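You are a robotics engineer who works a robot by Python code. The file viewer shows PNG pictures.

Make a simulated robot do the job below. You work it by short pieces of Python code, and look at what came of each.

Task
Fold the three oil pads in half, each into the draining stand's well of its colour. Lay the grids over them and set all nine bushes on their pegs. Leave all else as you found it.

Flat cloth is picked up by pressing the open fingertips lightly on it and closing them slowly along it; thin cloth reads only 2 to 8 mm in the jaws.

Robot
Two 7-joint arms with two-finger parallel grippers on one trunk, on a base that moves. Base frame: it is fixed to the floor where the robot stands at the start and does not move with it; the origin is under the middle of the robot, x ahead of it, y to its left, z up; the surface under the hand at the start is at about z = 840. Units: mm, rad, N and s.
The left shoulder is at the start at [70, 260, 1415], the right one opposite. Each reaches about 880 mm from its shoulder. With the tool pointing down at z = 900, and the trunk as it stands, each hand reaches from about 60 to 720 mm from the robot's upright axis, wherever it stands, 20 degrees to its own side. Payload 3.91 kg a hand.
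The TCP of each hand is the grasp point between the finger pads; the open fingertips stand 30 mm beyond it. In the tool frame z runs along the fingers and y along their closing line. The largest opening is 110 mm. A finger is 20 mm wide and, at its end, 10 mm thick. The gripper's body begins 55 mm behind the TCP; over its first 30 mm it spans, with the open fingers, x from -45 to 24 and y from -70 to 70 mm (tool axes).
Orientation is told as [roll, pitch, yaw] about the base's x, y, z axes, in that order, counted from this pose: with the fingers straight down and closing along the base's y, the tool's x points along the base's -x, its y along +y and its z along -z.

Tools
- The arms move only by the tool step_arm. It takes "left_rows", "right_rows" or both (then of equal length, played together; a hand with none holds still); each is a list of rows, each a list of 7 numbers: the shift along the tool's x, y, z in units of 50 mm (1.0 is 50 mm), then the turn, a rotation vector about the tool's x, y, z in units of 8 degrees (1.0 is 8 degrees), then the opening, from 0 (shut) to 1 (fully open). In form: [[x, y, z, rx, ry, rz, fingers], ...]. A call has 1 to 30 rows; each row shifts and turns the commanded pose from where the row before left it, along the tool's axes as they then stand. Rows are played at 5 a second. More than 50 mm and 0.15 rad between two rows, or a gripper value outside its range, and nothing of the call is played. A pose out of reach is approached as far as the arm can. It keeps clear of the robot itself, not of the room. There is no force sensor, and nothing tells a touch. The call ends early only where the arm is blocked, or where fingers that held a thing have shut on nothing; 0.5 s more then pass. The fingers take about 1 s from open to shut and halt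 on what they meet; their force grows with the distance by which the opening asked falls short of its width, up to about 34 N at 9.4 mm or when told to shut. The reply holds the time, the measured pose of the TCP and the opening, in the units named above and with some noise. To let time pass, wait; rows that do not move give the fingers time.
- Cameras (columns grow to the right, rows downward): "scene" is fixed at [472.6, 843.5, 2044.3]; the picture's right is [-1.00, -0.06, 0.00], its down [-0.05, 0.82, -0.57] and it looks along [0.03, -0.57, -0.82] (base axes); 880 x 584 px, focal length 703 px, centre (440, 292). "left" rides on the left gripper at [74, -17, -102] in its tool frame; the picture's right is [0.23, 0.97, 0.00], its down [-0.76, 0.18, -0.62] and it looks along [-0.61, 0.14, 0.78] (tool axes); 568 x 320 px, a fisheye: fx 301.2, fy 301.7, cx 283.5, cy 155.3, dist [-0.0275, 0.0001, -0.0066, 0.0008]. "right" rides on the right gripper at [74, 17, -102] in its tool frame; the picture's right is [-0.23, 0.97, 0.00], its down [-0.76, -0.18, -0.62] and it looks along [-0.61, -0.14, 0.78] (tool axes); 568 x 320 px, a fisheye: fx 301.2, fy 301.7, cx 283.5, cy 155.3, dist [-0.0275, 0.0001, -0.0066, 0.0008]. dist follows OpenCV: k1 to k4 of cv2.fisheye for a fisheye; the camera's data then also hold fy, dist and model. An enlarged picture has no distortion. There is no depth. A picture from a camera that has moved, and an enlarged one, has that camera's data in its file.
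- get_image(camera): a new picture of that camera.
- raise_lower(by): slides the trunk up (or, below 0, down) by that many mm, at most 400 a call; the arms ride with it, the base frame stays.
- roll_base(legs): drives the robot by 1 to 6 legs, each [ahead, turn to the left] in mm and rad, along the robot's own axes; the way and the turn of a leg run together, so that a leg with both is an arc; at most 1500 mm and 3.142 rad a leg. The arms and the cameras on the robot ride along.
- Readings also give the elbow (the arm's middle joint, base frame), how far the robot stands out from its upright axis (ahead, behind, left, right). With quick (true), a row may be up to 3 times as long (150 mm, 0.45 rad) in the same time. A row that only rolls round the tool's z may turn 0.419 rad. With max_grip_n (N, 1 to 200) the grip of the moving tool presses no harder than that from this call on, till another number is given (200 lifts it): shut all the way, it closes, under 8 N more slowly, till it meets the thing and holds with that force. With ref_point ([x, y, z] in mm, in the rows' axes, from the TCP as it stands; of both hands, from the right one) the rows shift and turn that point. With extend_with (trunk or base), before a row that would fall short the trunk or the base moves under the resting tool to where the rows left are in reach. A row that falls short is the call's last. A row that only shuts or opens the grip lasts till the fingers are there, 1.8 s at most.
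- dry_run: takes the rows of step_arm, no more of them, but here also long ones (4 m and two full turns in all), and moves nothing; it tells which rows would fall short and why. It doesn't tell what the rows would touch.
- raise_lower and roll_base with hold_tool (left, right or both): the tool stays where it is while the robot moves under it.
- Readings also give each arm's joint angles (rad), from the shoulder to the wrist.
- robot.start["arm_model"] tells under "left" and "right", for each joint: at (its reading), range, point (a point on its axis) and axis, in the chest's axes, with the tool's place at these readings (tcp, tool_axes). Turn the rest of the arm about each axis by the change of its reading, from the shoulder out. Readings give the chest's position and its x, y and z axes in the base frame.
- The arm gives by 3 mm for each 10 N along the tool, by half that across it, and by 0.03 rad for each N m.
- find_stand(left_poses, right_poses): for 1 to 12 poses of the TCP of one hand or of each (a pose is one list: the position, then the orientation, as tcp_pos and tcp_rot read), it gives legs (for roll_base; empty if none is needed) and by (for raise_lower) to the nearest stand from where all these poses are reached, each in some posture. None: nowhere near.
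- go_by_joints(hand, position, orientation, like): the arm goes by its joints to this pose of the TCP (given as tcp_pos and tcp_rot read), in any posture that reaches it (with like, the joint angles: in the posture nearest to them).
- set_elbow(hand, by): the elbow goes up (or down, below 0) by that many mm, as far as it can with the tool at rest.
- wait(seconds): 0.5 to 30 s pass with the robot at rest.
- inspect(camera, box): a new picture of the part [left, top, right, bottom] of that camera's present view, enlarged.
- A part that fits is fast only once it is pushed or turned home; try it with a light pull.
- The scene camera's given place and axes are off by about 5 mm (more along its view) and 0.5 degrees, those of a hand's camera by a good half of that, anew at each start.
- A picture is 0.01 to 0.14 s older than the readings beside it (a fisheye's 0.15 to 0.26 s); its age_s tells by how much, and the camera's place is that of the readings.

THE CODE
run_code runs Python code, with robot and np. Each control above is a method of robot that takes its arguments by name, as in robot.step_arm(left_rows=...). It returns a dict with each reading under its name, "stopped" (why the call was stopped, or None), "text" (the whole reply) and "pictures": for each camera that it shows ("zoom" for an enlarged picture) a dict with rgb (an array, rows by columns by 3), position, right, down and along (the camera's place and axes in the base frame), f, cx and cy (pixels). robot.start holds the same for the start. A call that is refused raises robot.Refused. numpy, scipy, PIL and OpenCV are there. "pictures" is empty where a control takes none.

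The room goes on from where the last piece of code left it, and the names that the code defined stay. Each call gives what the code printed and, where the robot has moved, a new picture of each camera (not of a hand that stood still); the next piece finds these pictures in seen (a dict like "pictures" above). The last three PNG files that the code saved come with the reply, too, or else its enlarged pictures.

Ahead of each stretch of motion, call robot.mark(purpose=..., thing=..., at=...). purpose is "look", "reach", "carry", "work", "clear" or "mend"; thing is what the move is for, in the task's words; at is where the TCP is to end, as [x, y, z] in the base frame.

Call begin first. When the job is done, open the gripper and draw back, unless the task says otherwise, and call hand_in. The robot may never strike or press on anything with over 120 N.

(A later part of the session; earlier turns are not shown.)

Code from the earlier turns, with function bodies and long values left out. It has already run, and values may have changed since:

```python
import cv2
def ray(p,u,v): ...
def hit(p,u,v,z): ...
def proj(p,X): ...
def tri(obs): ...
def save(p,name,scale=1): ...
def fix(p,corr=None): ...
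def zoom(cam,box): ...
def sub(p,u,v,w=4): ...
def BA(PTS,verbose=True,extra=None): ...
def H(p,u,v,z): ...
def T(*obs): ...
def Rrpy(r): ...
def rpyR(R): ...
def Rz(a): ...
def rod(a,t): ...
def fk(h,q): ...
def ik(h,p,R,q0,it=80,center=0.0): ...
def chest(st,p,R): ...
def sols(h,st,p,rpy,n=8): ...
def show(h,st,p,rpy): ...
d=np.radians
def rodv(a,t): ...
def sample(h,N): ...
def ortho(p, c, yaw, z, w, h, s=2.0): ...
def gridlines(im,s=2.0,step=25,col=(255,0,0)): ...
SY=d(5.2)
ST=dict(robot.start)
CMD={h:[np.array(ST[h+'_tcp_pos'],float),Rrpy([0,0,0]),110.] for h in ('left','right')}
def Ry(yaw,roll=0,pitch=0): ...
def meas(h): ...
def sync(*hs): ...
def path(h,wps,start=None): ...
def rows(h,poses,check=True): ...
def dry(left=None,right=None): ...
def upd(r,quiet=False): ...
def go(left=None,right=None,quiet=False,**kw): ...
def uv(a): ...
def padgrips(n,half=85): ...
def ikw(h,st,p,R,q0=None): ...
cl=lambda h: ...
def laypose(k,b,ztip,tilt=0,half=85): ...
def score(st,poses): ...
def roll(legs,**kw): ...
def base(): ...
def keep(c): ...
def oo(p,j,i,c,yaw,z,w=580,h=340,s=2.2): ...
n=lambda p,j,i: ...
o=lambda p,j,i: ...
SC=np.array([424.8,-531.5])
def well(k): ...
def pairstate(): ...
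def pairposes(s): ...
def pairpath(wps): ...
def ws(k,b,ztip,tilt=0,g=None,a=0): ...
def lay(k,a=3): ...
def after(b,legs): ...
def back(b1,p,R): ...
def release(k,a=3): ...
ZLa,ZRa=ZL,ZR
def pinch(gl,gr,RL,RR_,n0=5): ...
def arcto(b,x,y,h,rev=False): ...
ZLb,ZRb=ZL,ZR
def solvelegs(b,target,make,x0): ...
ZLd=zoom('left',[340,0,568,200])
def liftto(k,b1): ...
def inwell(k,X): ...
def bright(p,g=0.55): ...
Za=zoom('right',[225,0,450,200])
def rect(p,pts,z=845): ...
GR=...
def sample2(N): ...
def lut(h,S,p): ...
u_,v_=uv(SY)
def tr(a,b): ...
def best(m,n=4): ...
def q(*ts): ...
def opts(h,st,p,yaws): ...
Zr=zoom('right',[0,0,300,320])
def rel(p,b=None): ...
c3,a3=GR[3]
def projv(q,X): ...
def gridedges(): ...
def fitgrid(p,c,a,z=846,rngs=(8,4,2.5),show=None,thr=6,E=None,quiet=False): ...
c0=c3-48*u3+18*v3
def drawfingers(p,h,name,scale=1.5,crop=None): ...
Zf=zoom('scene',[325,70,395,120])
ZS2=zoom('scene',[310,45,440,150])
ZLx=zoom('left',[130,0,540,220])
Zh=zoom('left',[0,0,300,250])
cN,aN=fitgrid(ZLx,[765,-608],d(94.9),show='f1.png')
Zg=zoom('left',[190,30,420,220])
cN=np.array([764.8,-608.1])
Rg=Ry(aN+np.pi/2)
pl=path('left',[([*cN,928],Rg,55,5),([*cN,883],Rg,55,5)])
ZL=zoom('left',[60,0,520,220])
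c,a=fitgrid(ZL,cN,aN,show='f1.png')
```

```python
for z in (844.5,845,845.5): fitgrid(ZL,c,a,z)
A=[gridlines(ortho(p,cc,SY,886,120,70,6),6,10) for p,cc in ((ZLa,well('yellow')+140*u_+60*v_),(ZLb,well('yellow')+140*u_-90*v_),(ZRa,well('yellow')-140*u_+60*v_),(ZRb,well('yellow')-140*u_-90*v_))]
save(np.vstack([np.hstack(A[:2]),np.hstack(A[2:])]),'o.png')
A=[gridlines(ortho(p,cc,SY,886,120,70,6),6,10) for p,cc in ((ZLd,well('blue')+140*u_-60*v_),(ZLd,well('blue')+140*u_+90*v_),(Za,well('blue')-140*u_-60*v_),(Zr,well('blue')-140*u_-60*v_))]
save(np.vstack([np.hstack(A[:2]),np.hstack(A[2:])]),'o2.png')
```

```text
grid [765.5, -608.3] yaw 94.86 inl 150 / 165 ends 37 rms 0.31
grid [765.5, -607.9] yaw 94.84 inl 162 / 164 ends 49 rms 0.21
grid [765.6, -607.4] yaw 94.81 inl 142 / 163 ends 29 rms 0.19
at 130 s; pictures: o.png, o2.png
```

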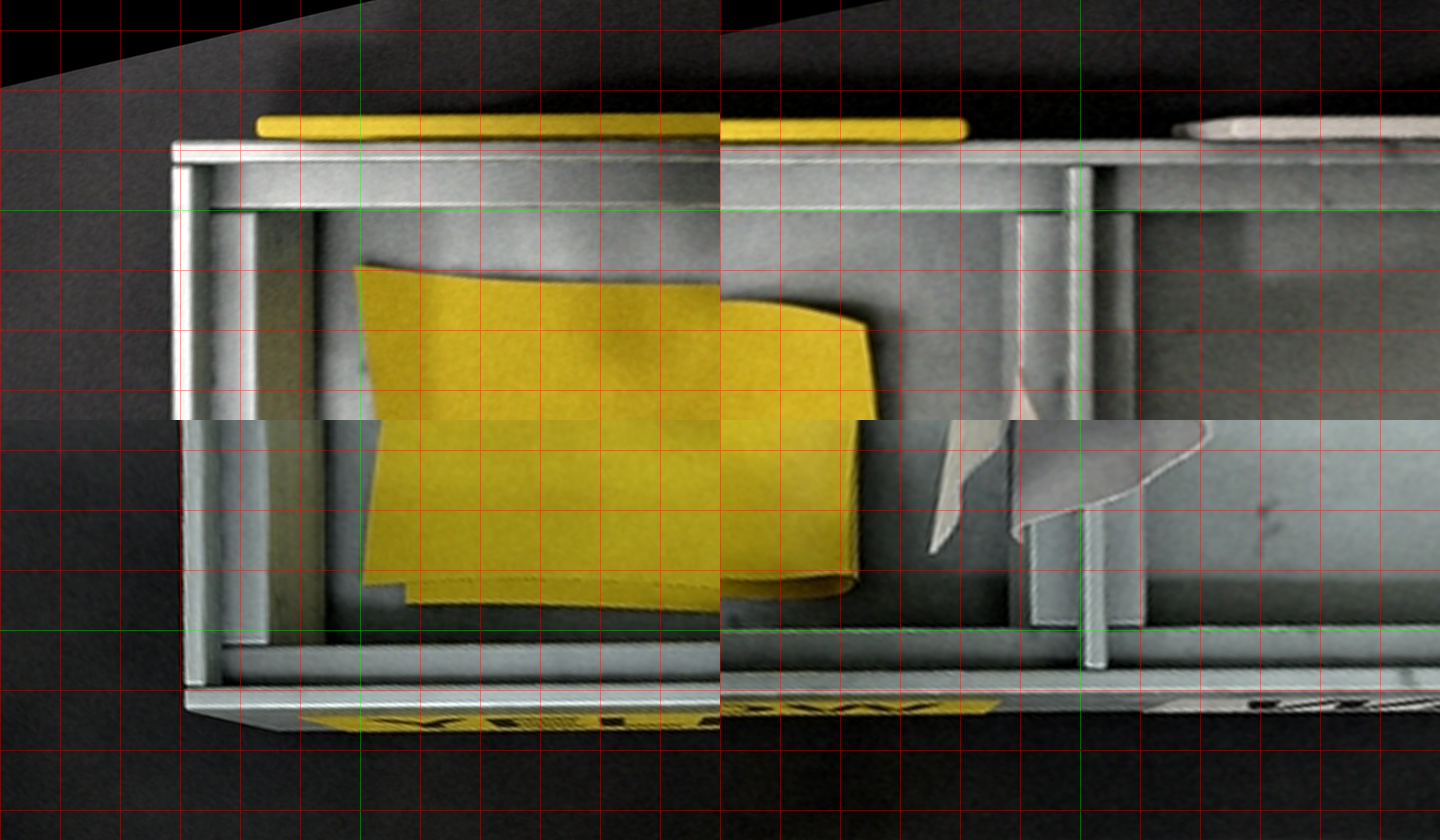

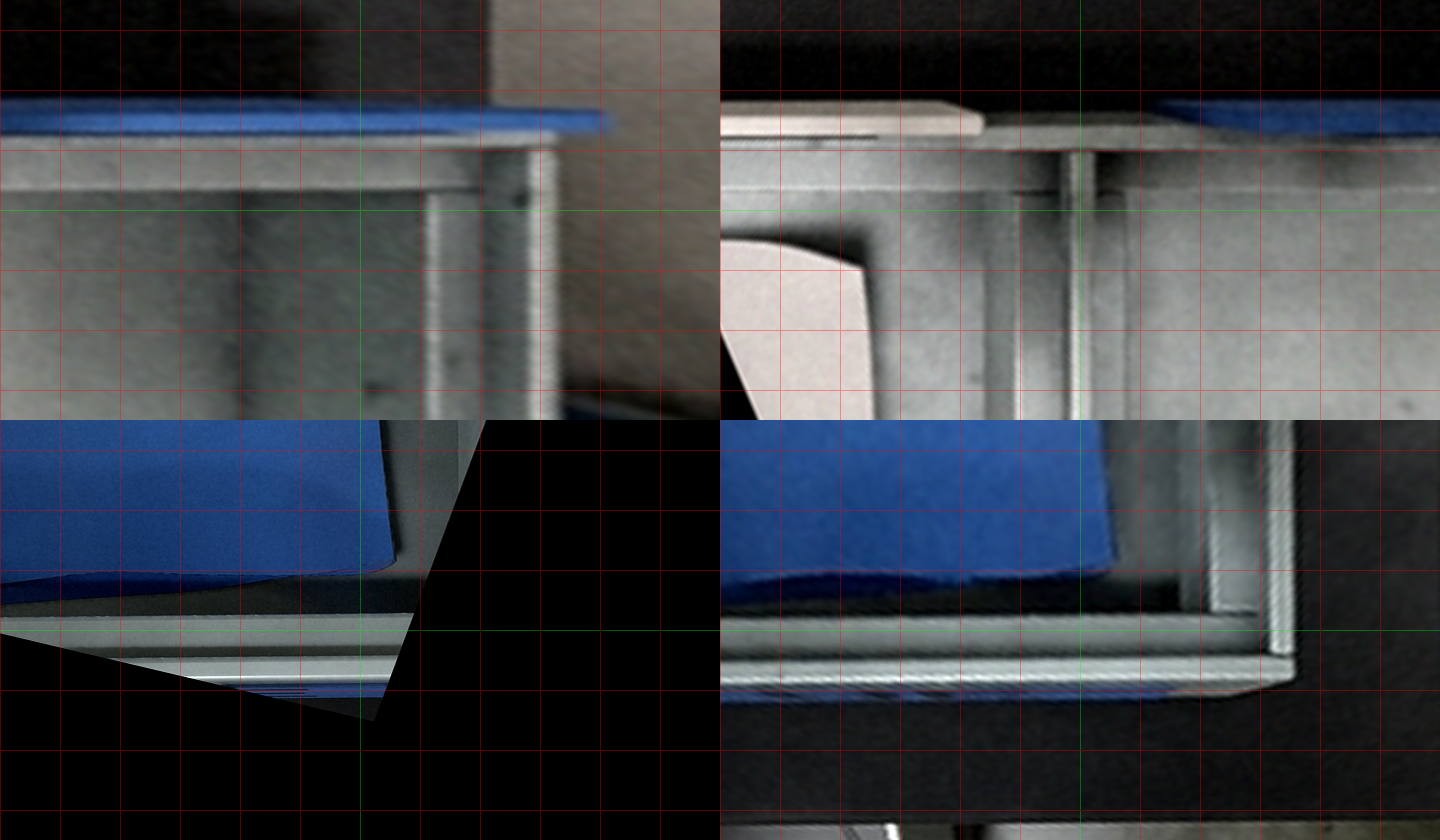

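```python
SC=SC+1.0*u_-1.4*v_;SY=d(5.62);u_,v_=uv(SY)
def inhand(c,a):
    P,R=meas('left');yaw=rpyR(R)[2];return Rz(-yaw)[:2,:2]@(c-P[:2]),(a-yaw+np.pi/2+np.pi/2)%np.pi-np.pi/2,P[2]-840
c,a=fitgrid(ZL,c,a,845);OFF=inhand(c,a);print(OFF[0],np.degrees(OFF[1]),OFF[2])
def gridtarget(k,side=1):
    yaw=SY+side*np.pi/2-OFF[1];return well(k)-Rz(yaw)[:2,:2]@OFF[0],yaw
tp,ty=gridtarget('blue');p0=CMD['left'][0];y0=rpyR(CMD['left'][1])[2]
def ymid(y0,y1,s): return y0+((y1-y0+np.pi)%(2*np.pi)-np.pi)*s
pl=path('left',[([*p0[:2],950],None,None,5),([*(p0[:2]*.9+tp*.1),982],Ry(ymid(y0,ty,.12)),None,3),([*(p0[:2]*.03+tp*.97),980],Ry(ymid(y0,ty,.97)),None,12),([*tp,940],Ry(ty),None,5),(None,None,None,1)])
dry(pl)
robot.mark(purpose='carry',thing='grid',at=[*map(float,tp),921])
r=go(pl)
ZL=zoom('left',[0,0,568,220]);ZS=zoom('scene',[420,10,590,130])
```

```text
grid [765.5, -607.9] yaw 94.84 inl 162 / 164 ends 49 rms 0.21
[-0.8 -0.5] 0.16361328115141738 42.700000000000045
every row is in reach
left [ 443.3 -711.1  940.1] rot [ 0.11 -0.17 95.28] grip 25.5 err [0.3  0.12 0.1 ] q [ 1.43  0.02 -2.18  1.57 -0.96 -0.14 -0.63] elb [585.0, -585.0, 1343.0]
right [ 157.8 -904.1 1009.9] rot [ 0.   -0.11 -4.93] grip 55.5 err [-0.8  -0.78 -0.1 ] q [ 1.57  0.72 -2.15  2.06 -1.04 -0.27  2.06] elb [-18.0, -1003.0, 1396.0]
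t 135.6 base [111.7, -405.7, -0.87] chest [115.0, -403.7, 1414.2]
at 136 s; pictures: scene, left, 167_zoom.png, 168_zoom.png
```

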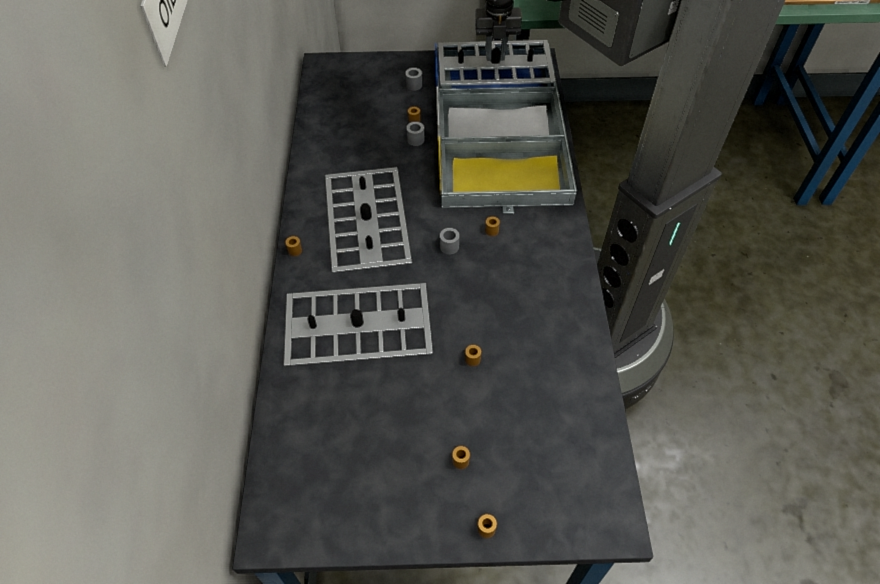

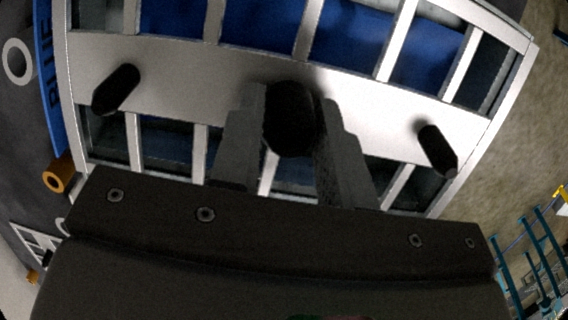

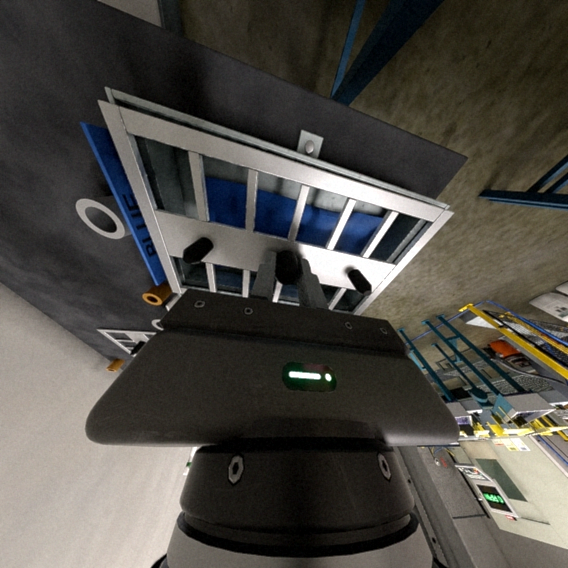

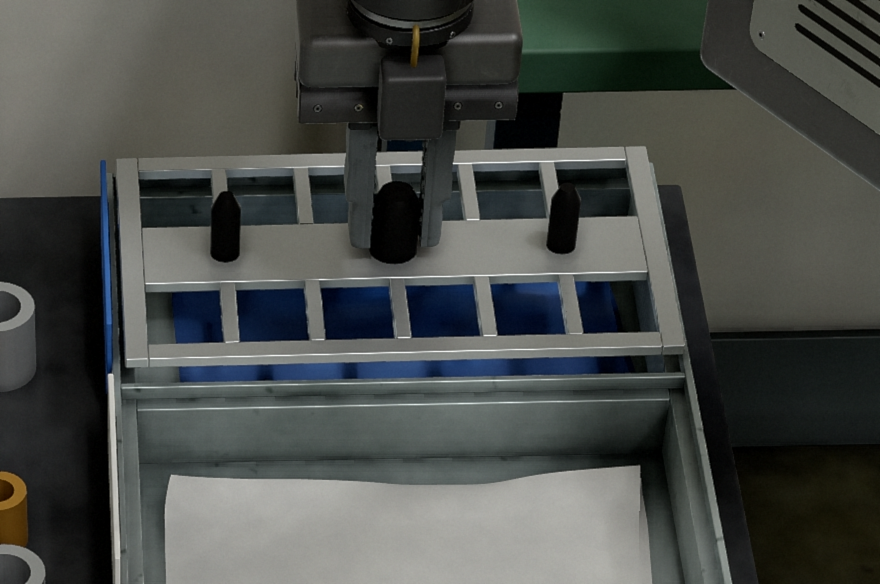

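```python
def footprint(p,k,zt,s=4):
    c,a=fitgrid(p,well(k),SY,zt,rngs=(5,3,2))
    print('   rel',np.round(inwell(k,[*c,0])[:2],1).tolist(),'dyaw %.2f'%np.degrees(a-SY))
    im=bright(ortho(p,well(k),SY-np.pi/2,886,320,200,s),0.8).copy()
    U,V=uv(SY-np.pi/2);u,v=uv(a)
    px=lambda X:(int(round((160-(X-well(k))@V)*s)),int(round((100-(X-well(k))@U)*s)))
    C=[c+i*145*u+j*85*v for i,j in ((1,1),(1,-1),(-1,-1),(-1,1))]
    for i in range(4): cv2.line(im,px(C[i]),px(C[(i+1)%4]),(255,0,0),1)
    return im
zt=meas('left')[0][2]-OFF[2]+5.3
save(footprint(ZL,'blue',zt),'a.png');save(footprint(ZS,'blue',zt),'b.png')
```

```text
grid [444.2, -710.0] yaw 5.39 inl 183 / 184 ends 63 rms 0.30
   rel [0.9, 1.8] dyaw -0.23
grid [440.6, -706.3] yaw 5.97 inl 149 / 159 ends 30 rms 0.38
   rel [-2.4, 5.9] dyaw 0.35
at 136 s; pictures: a.png, b.png
```

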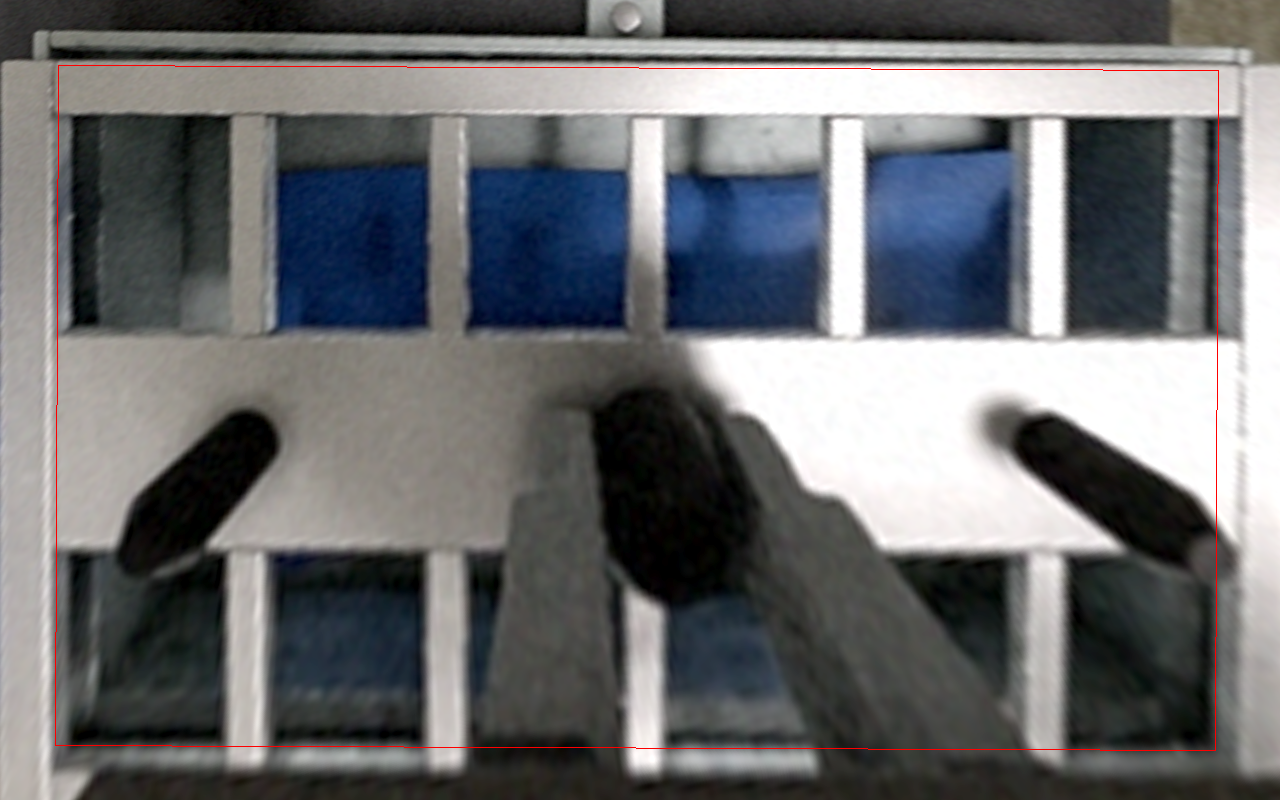

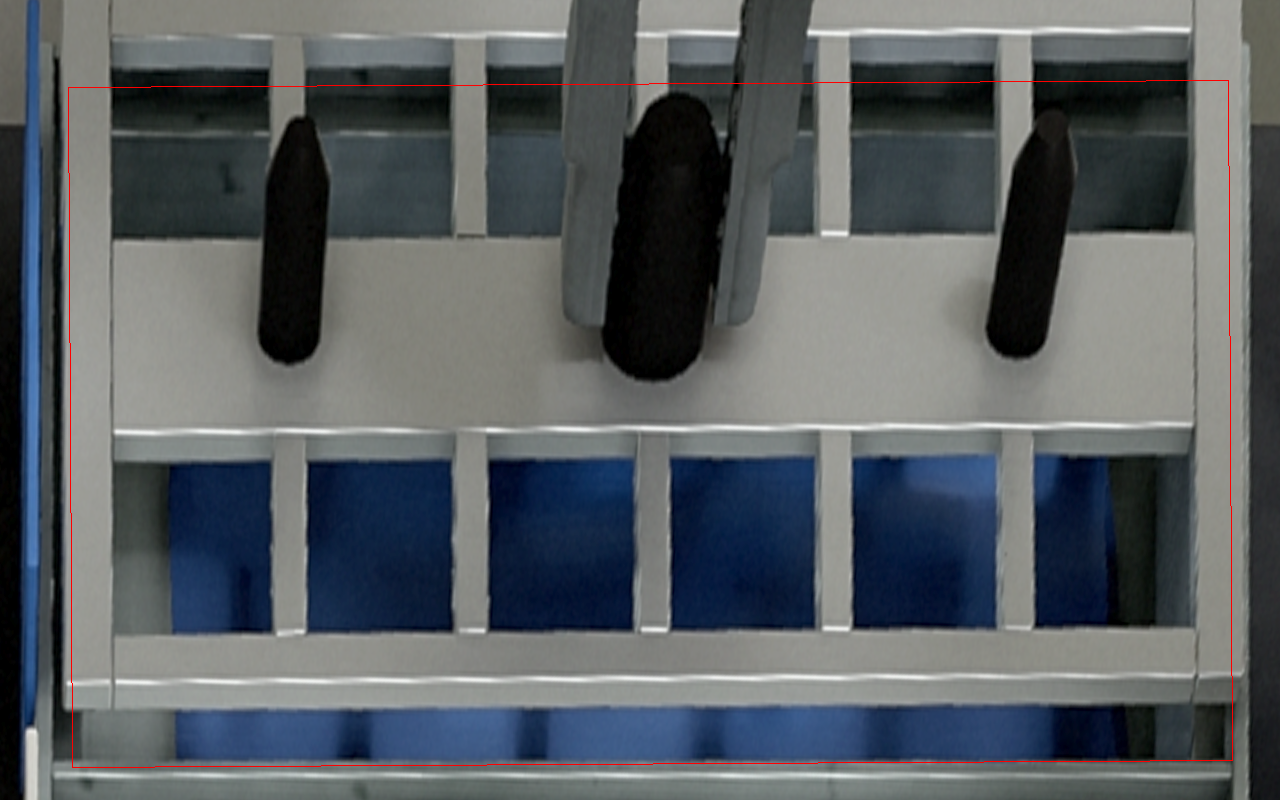

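```python
tp2=CMD['left'][0][:2]-0.5*u_-1.5*v_;Rt=Ry(ty-d(0.45))
pl=path('left',[([*tp2,932],Rt,None,2),([*tp2,919.5],Rt,None,4),(None,None,None,1)])
r=go(pl)
ZL=zoom('left',[0,0,568,220]);ZS=zoom('scene',[420,10,590,130])
```

```text
left [ 443.2 -713.3  922.9] rot [ 0.   -0.11 95.28] grip 25.5 err [ 0.55 -0.54  3.4 ] q [ 1.39  0.01 -2.19  1.51 -0.94 -0.14 -0.67] elb [580.1, -585.0, 1330.0]
right [ 157.4 -903.4 1010.2] rot [ 0.   -0.23 -4.93] grip 55.5 err [-1.2  -0.08  0.2 ] q [ 1.57  0.72 -2.15  2.06 -1.04 -0.27  2.06] elb [-18.0, -1003.0, 1396.0]
t 137.1 base [111.7, -405.7, -0.87] chest [114.4, -402.6, 1414.4]
at 137 s; pictures: scene, left, 171_zoom.png, 172_zoom.png
```

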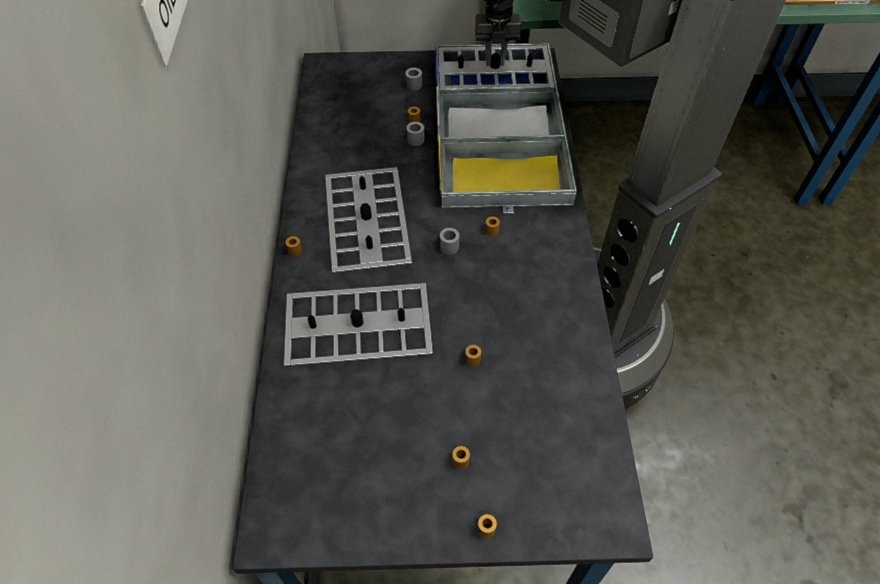

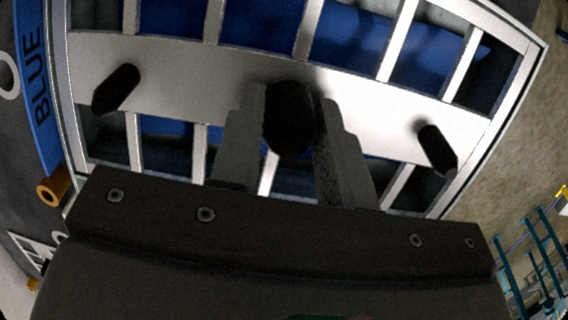

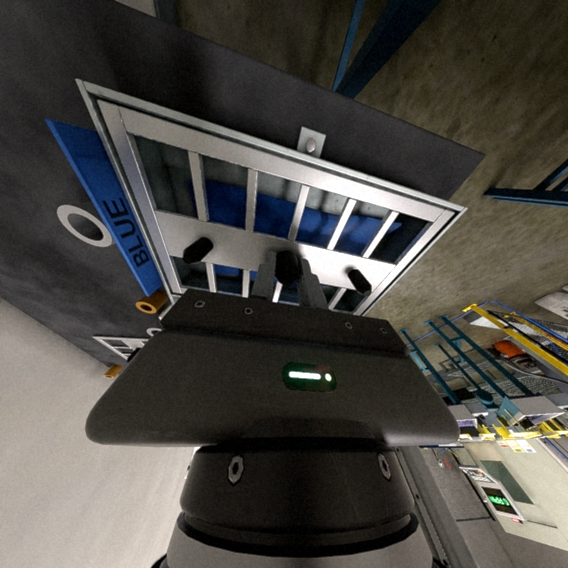

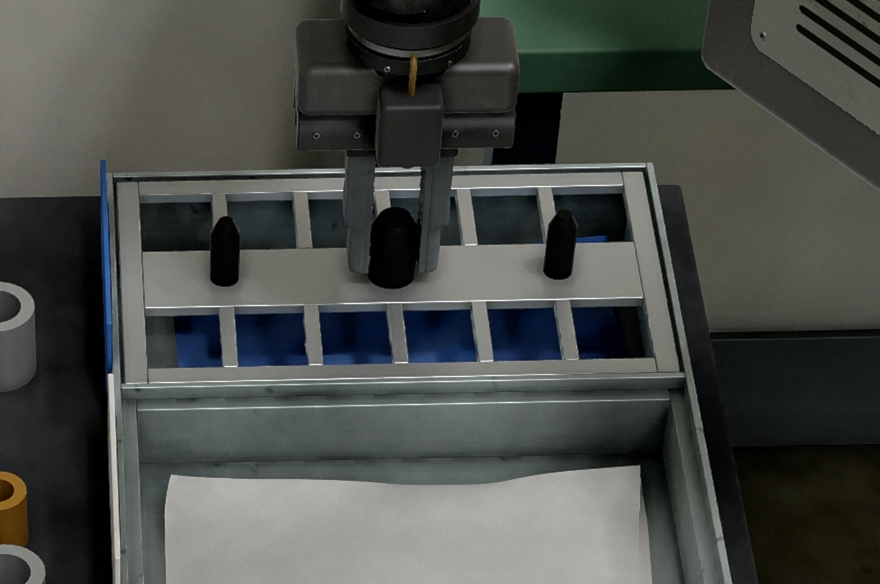

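```python
GP={}
GP['blue']=fitgrid(ZL,well('blue'),SY,885.5,rngs=(3,2))
robot.mark(purpose='clear',thing='grid',at=[*map(float,tp2),975])
go(path('left',[([*tp2,922.5],None,55,1)]),quiet=True)
c2=np.array([720.,-205]);a2=d(102.15);Rg=Ry(a2+np.pi/2);y0=rpyR(CMD['left'][1])[2]
pl=path('left',[([*tp2,965],None,55,3),([*(tp2*.85+c2*.15),985],Ry(ymid(y0,a2+np.pi/2,.15)),55,3),([*(tp2*.04+c2*.96),965],Ry(ymid(y0,a2+np.pi/2,.96)),55,14),([*c2,935],Rg,55,4),(None,None,None,2)])
dry(pl)
robot.mark(purpose='reach',thing='grid',at=[*map(float,c2),883])
r=go(pl)
ZL=zoom('left',[80,0,520,220]);ZS=zoom('scene',[290,150,440,290]);fitgrid(ZS,*GR[2]);cN,aN=fitgrid(ZL,c2,a2,845.5,show='f1.png')
```

```text
grid [443.9, -712.4] yaw 5.42 inl 178 / 186 ends 63 rms 0.27
every row is in reach
left [ 720.6 -204.8  934.8] rot [   0.11   -0.11 -168.11] grip 55.5 err [ 0.6  0.2 -0.2] q [ 1.24  1.53 -2.16  1.81 -0.67 -0.2  -0.31] elb [667.0, -69.0, 1386.0]
right [ 157.9 -903.7 1010.1] rot [ 0.   -0.11 -4.93] grip 55.5 err [-0.7  -0.38  0.1 ] q [ 1.56  0.72 -2.15  2.06 -1.04 -0.27  2.06] elb [-18.0, -1003.0, 1396.0]
t 143.3 base [111.7, -405.7, -0.87] chest [115.1, -403.1, 1415.0]
grid [717.8, -202.1] yaw 102.30 inl 229 / 229 ends 37 rms 0.35
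grid [720.9, -203.9] yaw 102.47 inl 215 / 235 ends 62 rms 0.27
at 143 s; pictures: scene, left, f1.png
```

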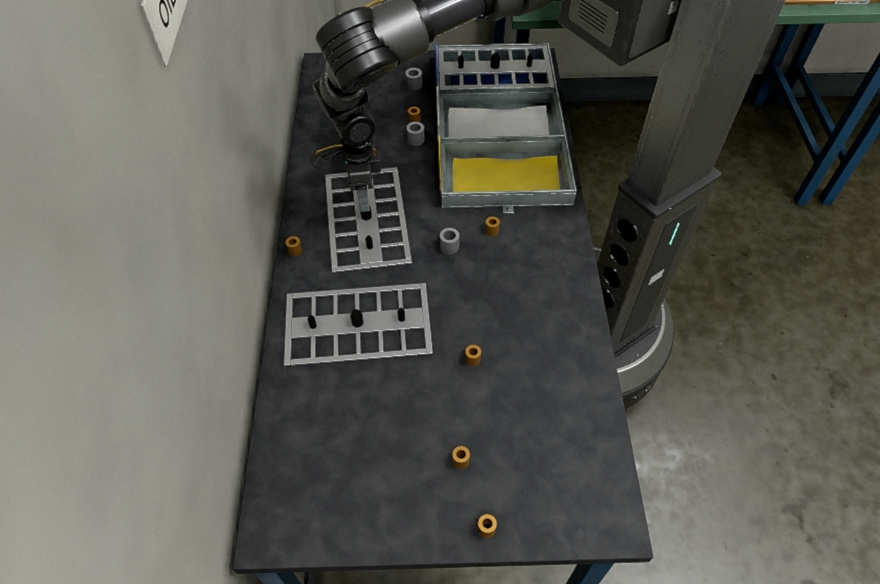

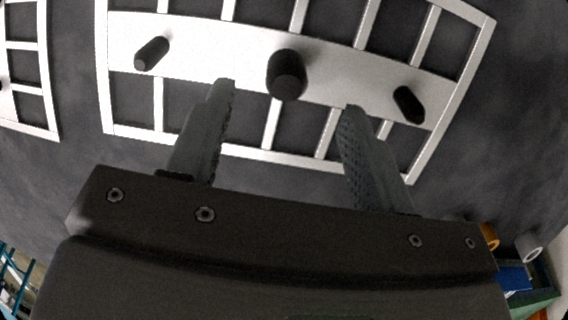

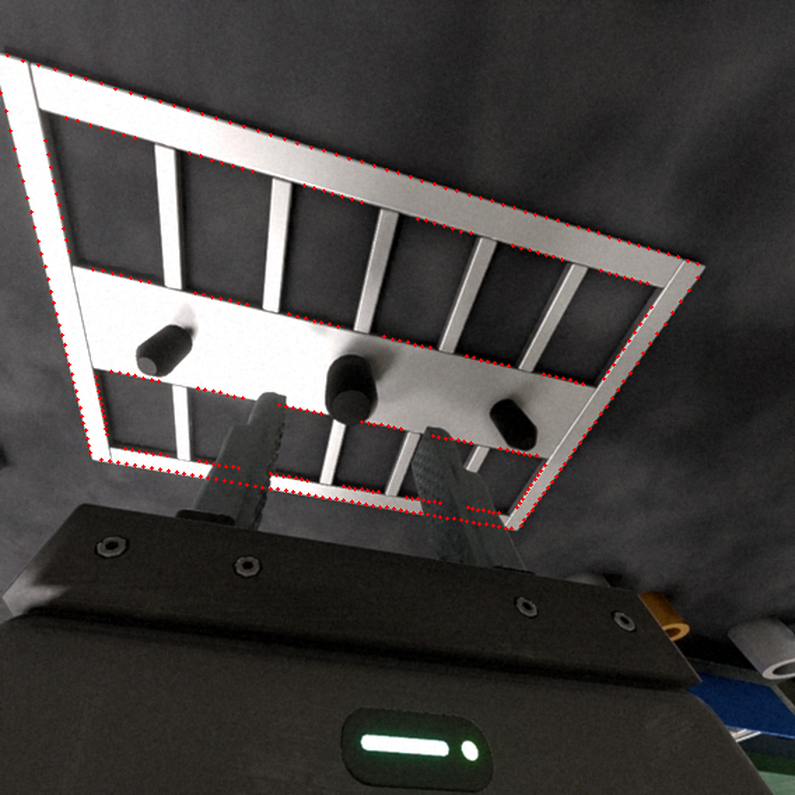

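```python
SY=d(5.35);u_,v_=uv(SY);SC=np.array([425.9,-533.0])
print(well('blue'),GP['blue'])
def gripgrid(cN,aN,sgn=1):
    global OFF
    sync('left');Rg=Ry(aN+sgn*np.pi/2)
    go(path('left',[([*cN,915],Rg,55,2),([*cN,883],Rg,55,4),(None,None,None,1)]),quiet=True)
    Z=zoom('left',[60,0,520,220]);c,a=fitgrid(Z,cN,aN,845)
    assert np.linalg.norm(c-meas('left')[0][:2])<4
    go(path('left',[(None,None,0,1),(None,None,0,1)]))
    Z=zoom('left',[60,0,520,220]);c,a=fitgrid(Z,cN,aN,845);OFF=inhand(c,a);print(OFF[0],np.degrees(OFF[1]),OFF[2])
    assert 22<ST['left_grip_width']<28
gripgrid(cN-[0.5,0],aN)
tp,ty=gridtarget('white');p0=CMD['left'][0];y0=rpyR(CMD['left'][1])[2]
pl=path('left',[([*p0[:2],945],None,None,5),([*(p0[:2]*.9+tp*.1),976],Ry(ymid(y0,ty,.12)),None,3),([*(p0[:2]*.03+tp*.97),974],Ry(ymid(y0,ty,.97)),None,14),([*tp,940],Ry(ty),None,5),(None,None,None,1)])
t=robot.dry_run(left_rows=rows('left',pl))['text'];print(t)
assert 'every row' in t
robot.mark(purpose='carry',thing='grid',at=[*map(float,tp),923])
r=go(pl)
ZL=zoom('left',[0,0,568,220]);ZS=zoom('scene',[420,50,590,170])
zt=meas('left')[0][2]-OFF[2]+5.3
save(footprint(ZL,'white',zt),'a.png');save(footprint(ZS,'white',zt),'b.png')
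```

```text
[ 442.7 -712.2] (array([ 443.9, -712.4]), 0.0945763072597864)
grid [721.3, -204.8] yaw 102.49 inl 167 / 169 ends 50 rms 0.25
left [ 720.7 -204.7  883.4] rot [   0.11    0.23 -167.07] grip 25.5 err [ 0.3  -0.79  0.4 ] q [ 1.03  1.41 -2.12  1.68 -0.48 -0.18 -0.29] elb [683.0, -100.0, 1357.0]
right [ 157.8 -903.8 1010. ] rot [ 0.   -0.11 -4.93] grip 55.5 err [-0.8  -0.48  0.  ] q [ 1.56  0.72 -2.15  2.06 -1.04 -0.27  2.06] elb [-18.0, -1003.0, 1396.0]
t 145.9 base [111.7, -405.8, -0.87] chest [115.0, -403.4, 1415.0]
grid [721.3, -204.4] yaw 102.29 inl 164 / 165 ends 48 rms 0.26
[-0.7 -0.1] -0.6398361989440249 43.39999999999998
every row is in reach
left [ 426.8 -533.4  938.9] rot [ 0.17 -0.11 96.43] grip 25.5 err [ 1.08 -1.06 -1.1 ] q [ 1.25  0.31 -2.1   2.14 -1.18 -0.59 -0.36] elb [649.0, -494.0, 1283.0]
right [ 157.8 -903.8 1010. ] rot [ 0.   -0.11 -4.98] grip 55.5 err [-0.8  -0.48  0.  ] q [ 1.56  0.72 -2.15  2.06 -1.04 -0.27  2.06] elb [-18.0, -1003.0, 1396.0]
t 151.9 base [111.7, -405.8, -0.87] chest [114.9, -403.3, 1414.9]
grid [427.1, -533.6] yaw 7.84 inl 122 / 140 ends 9 rms 0.31
   rel [1.2, -0.7] dyaw 2.49
grid [427.2, -532.8] yaw 6.71 inl 61 / 82 ends 43 rms 0.32
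   rel [1.4, 0.1] dyaw 1.36
at 152 s; pictures: scene, left, a.png, b.png
```

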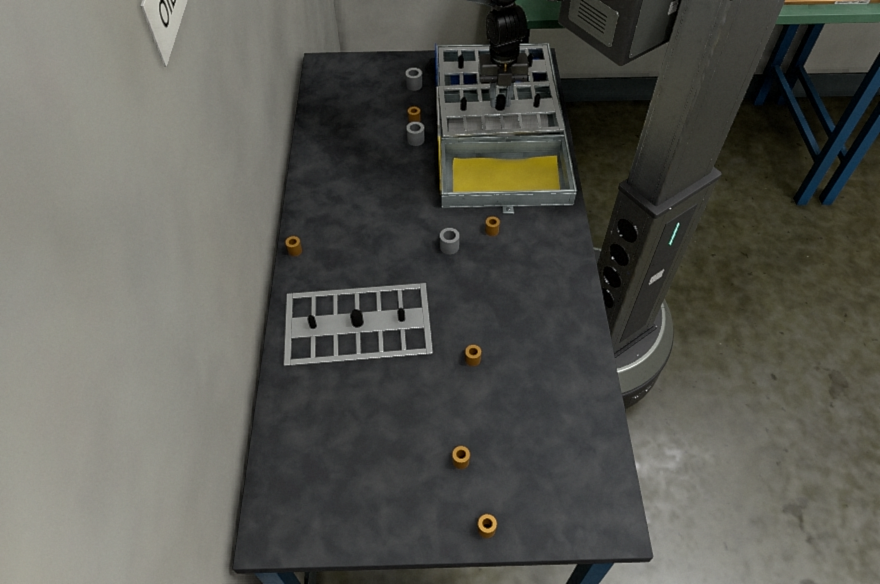

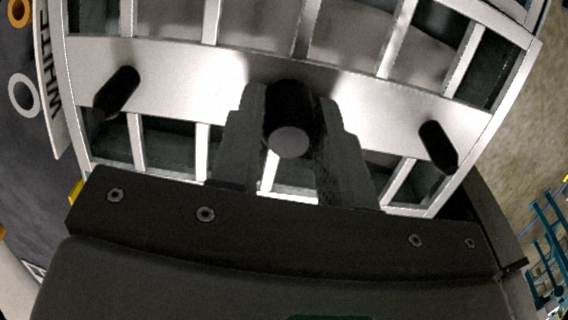

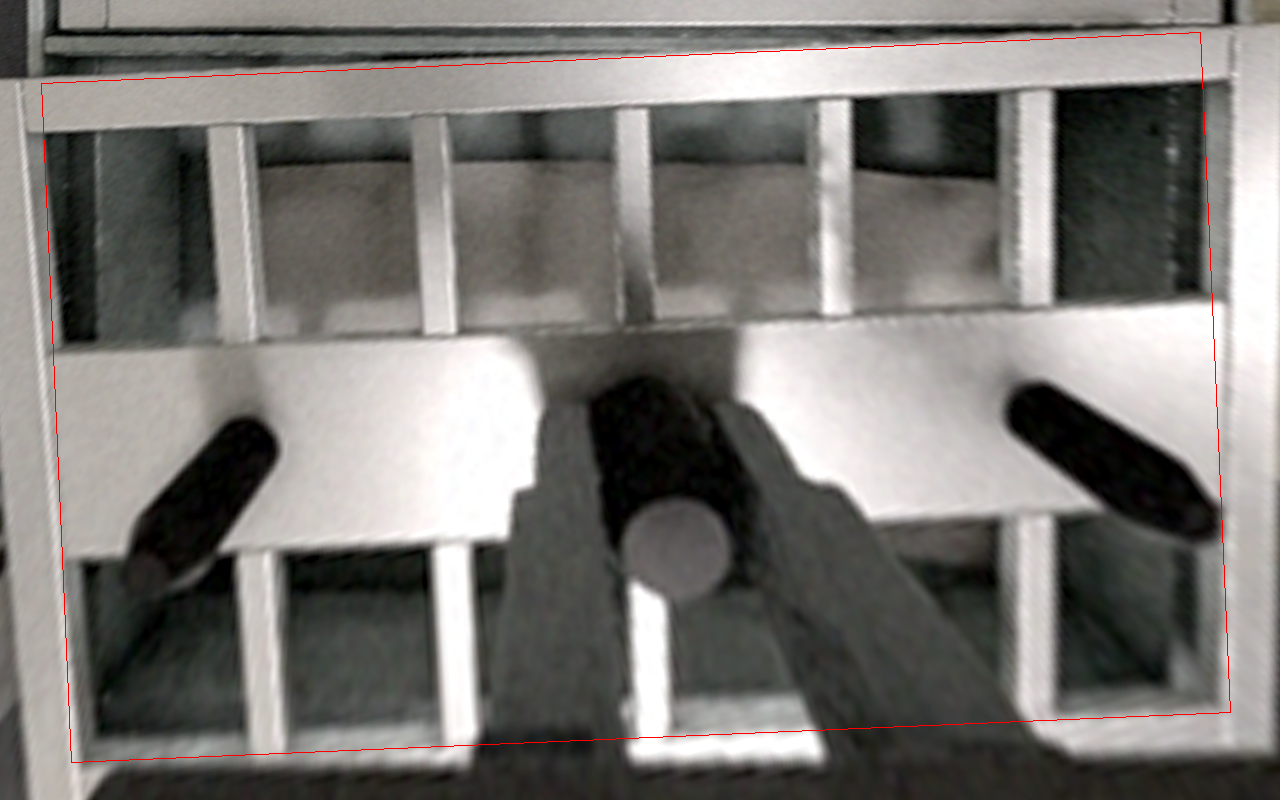

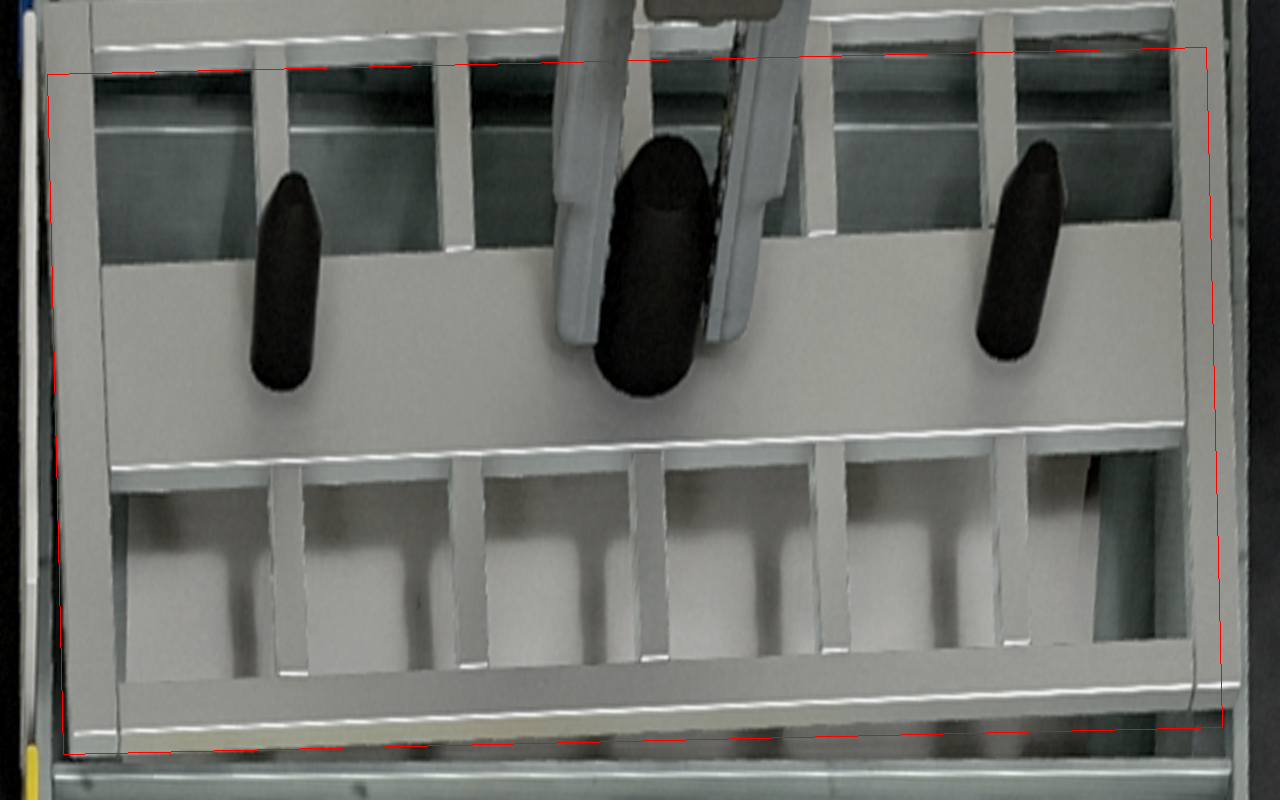

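```python
sync('left');tp2=CMD['left'][0][:2]-0.3*u_+1.0*v_;ty2=rpyR(CMD['left'][1])[2]-d(2.5)
r=go(path('left',[([*tp2,935],Ry(ty2),None,4),(None,None,None,2)]))
ZL=zoom('left',[0,0,568,220]);ZS=zoom('scene',[420,50,590,170])
zt=meas('left')[0][2]-OFF[2]+5.3
save(footprint(ZL,'white',zt),'a.png');save(footprint(ZS,'white',zt),'b.png')
```

```text
left [ 426.9 -533.3  935.3] rot [-0.17 -0.11 93.79] grip 25.5 err [ 0.49 -0.87  0.3 ] q [ 1.24  0.3  -2.11  2.13 -1.19 -0.6  -0.41] elb [647.0, -495.0, 1280.0]
right [ 157.9 -904.  1009.9] rot [ 0.   -0.11 -4.93] grip 55.5 err [-0.7  -0.68 -0.1 ] q [ 1.56  0.72 -2.15  2.06 -1.04 -0.27  2.06] elb [-18.0, -1003.0, 1396.0]
t 153.1 base [111.7, -405.7, -0.87] chest [115.1, -403.5, 1414.9]
grid [427.8, -533.3] yaw 5.24 inl 124 / 139 ends 13 rms 0.31
   rel [1.8, -0.5] dyaw -0.11
grid [427.4, -531.0] yaw 4.87 inl 65 / 76 ends 50 rms 0.31
   rel [1.6, 1.9] dyaw -0.48
at 153 s; pictures: scene, left, a.png, b.png
```

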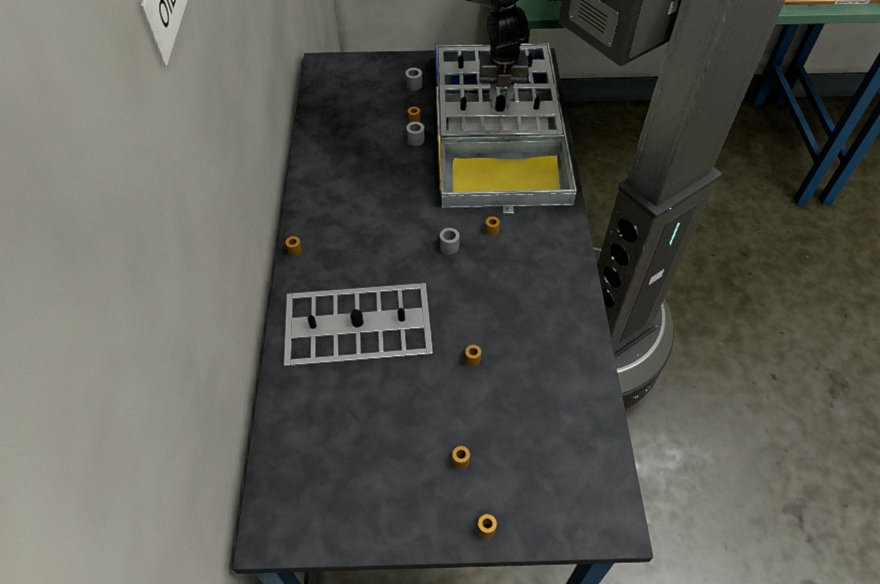

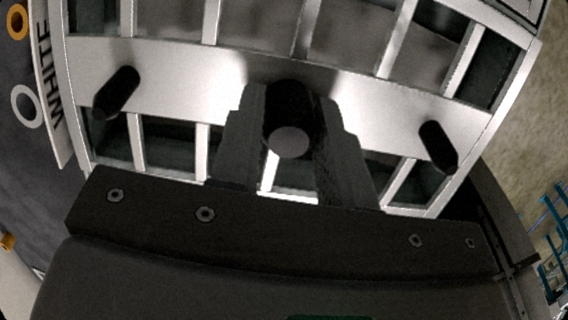

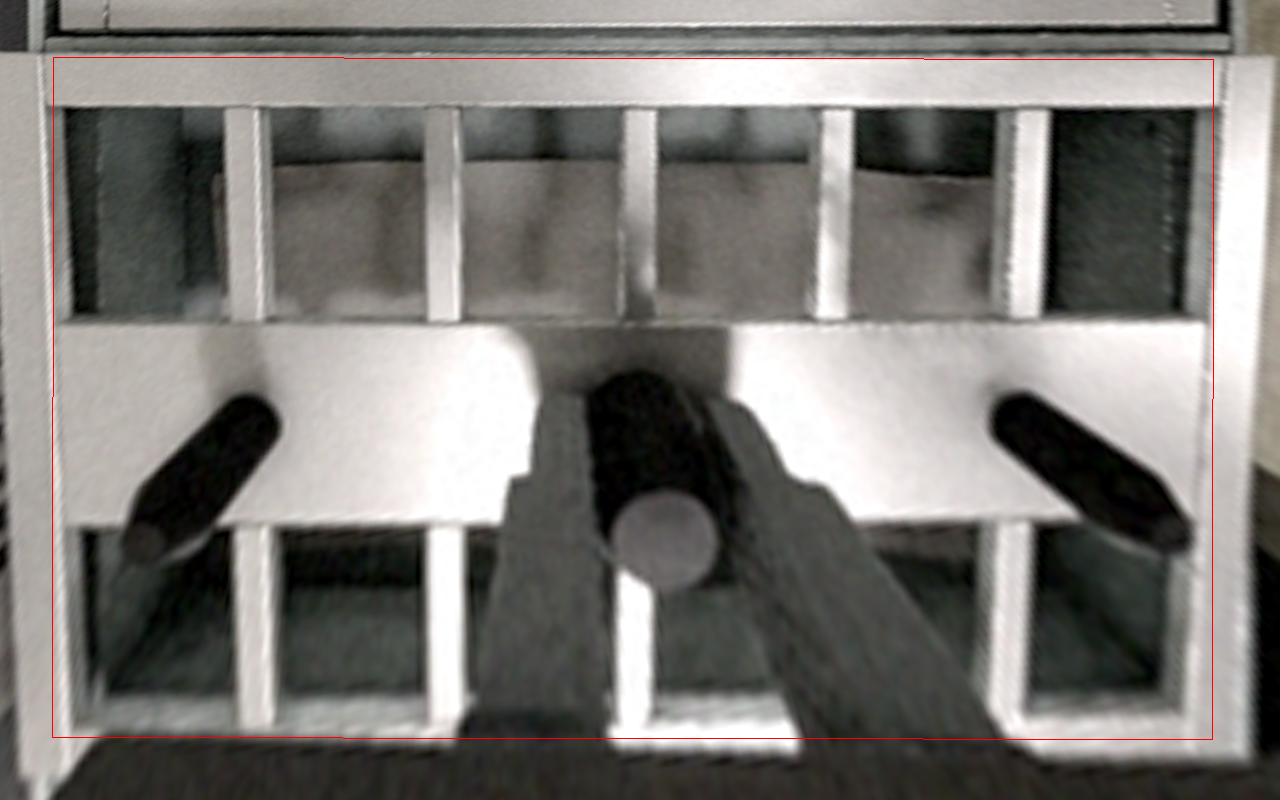

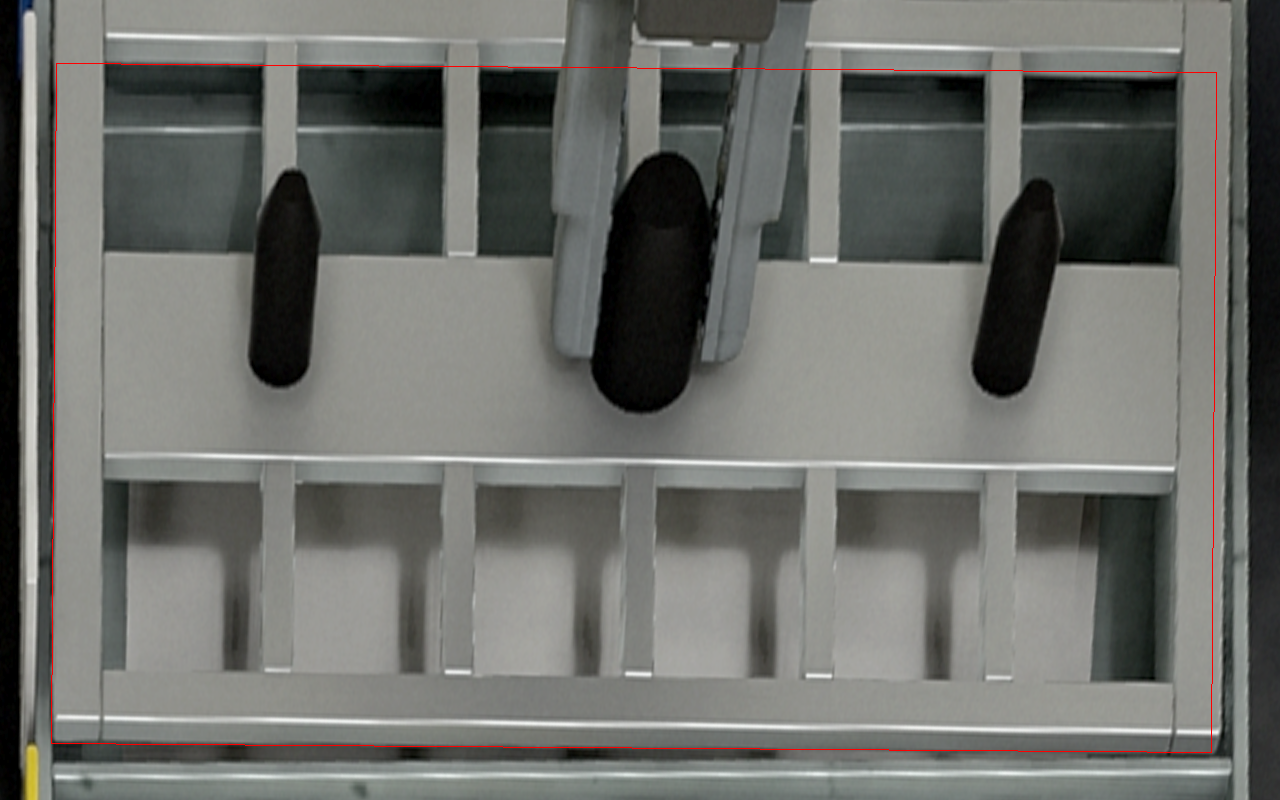

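```python
tp2=CMD['left'][0][:2]-1.5*u_+0.8*v_;ty2+=d(0.3)
r=go(path('left',[([*tp2,931],Ry(ty2),None,2),([*tp2,922],None,None,3),(None,None,None,1)]))
ZL=zoom('left',[0,0,568,220]);ZS=zoom('scene',[420,30,590,170])
GP['white']=fitgrid(ZL,well('white'),SY,885.5,rngs=(3,2))
```

```text
left [ 425.  -532.4  923.7] rot [-0.11 -0.4  93.68] grip 25.5 err [ 0.16 -0.62  1.7 ] q [ 1.21  0.3  -2.11  2.09 -1.17 -0.61 -0.45] elb [645.0, -492.0, 1271.0]
right [ 157.8 -903.9 1009.9] rot [ 0.   -0.11 -4.93] grip 55.5 err [-0.8  -0.58 -0.1 ] q [ 1.56  0.72 -2.15  2.06 -1.04 -0.27  2.06] elb [-18.0, -1003.0, 1396.0]
t 154.4 base [111.7, -405.8, -0.87] chest [114.9, -403.5, 1415.0]
grid [426.1, -531.8] yaw 5.50 inl 153 / 174 ends 37 rms 0.31
at 154 s; pictures: scene, left, 194_zoom.png, 195_zoom.png
```

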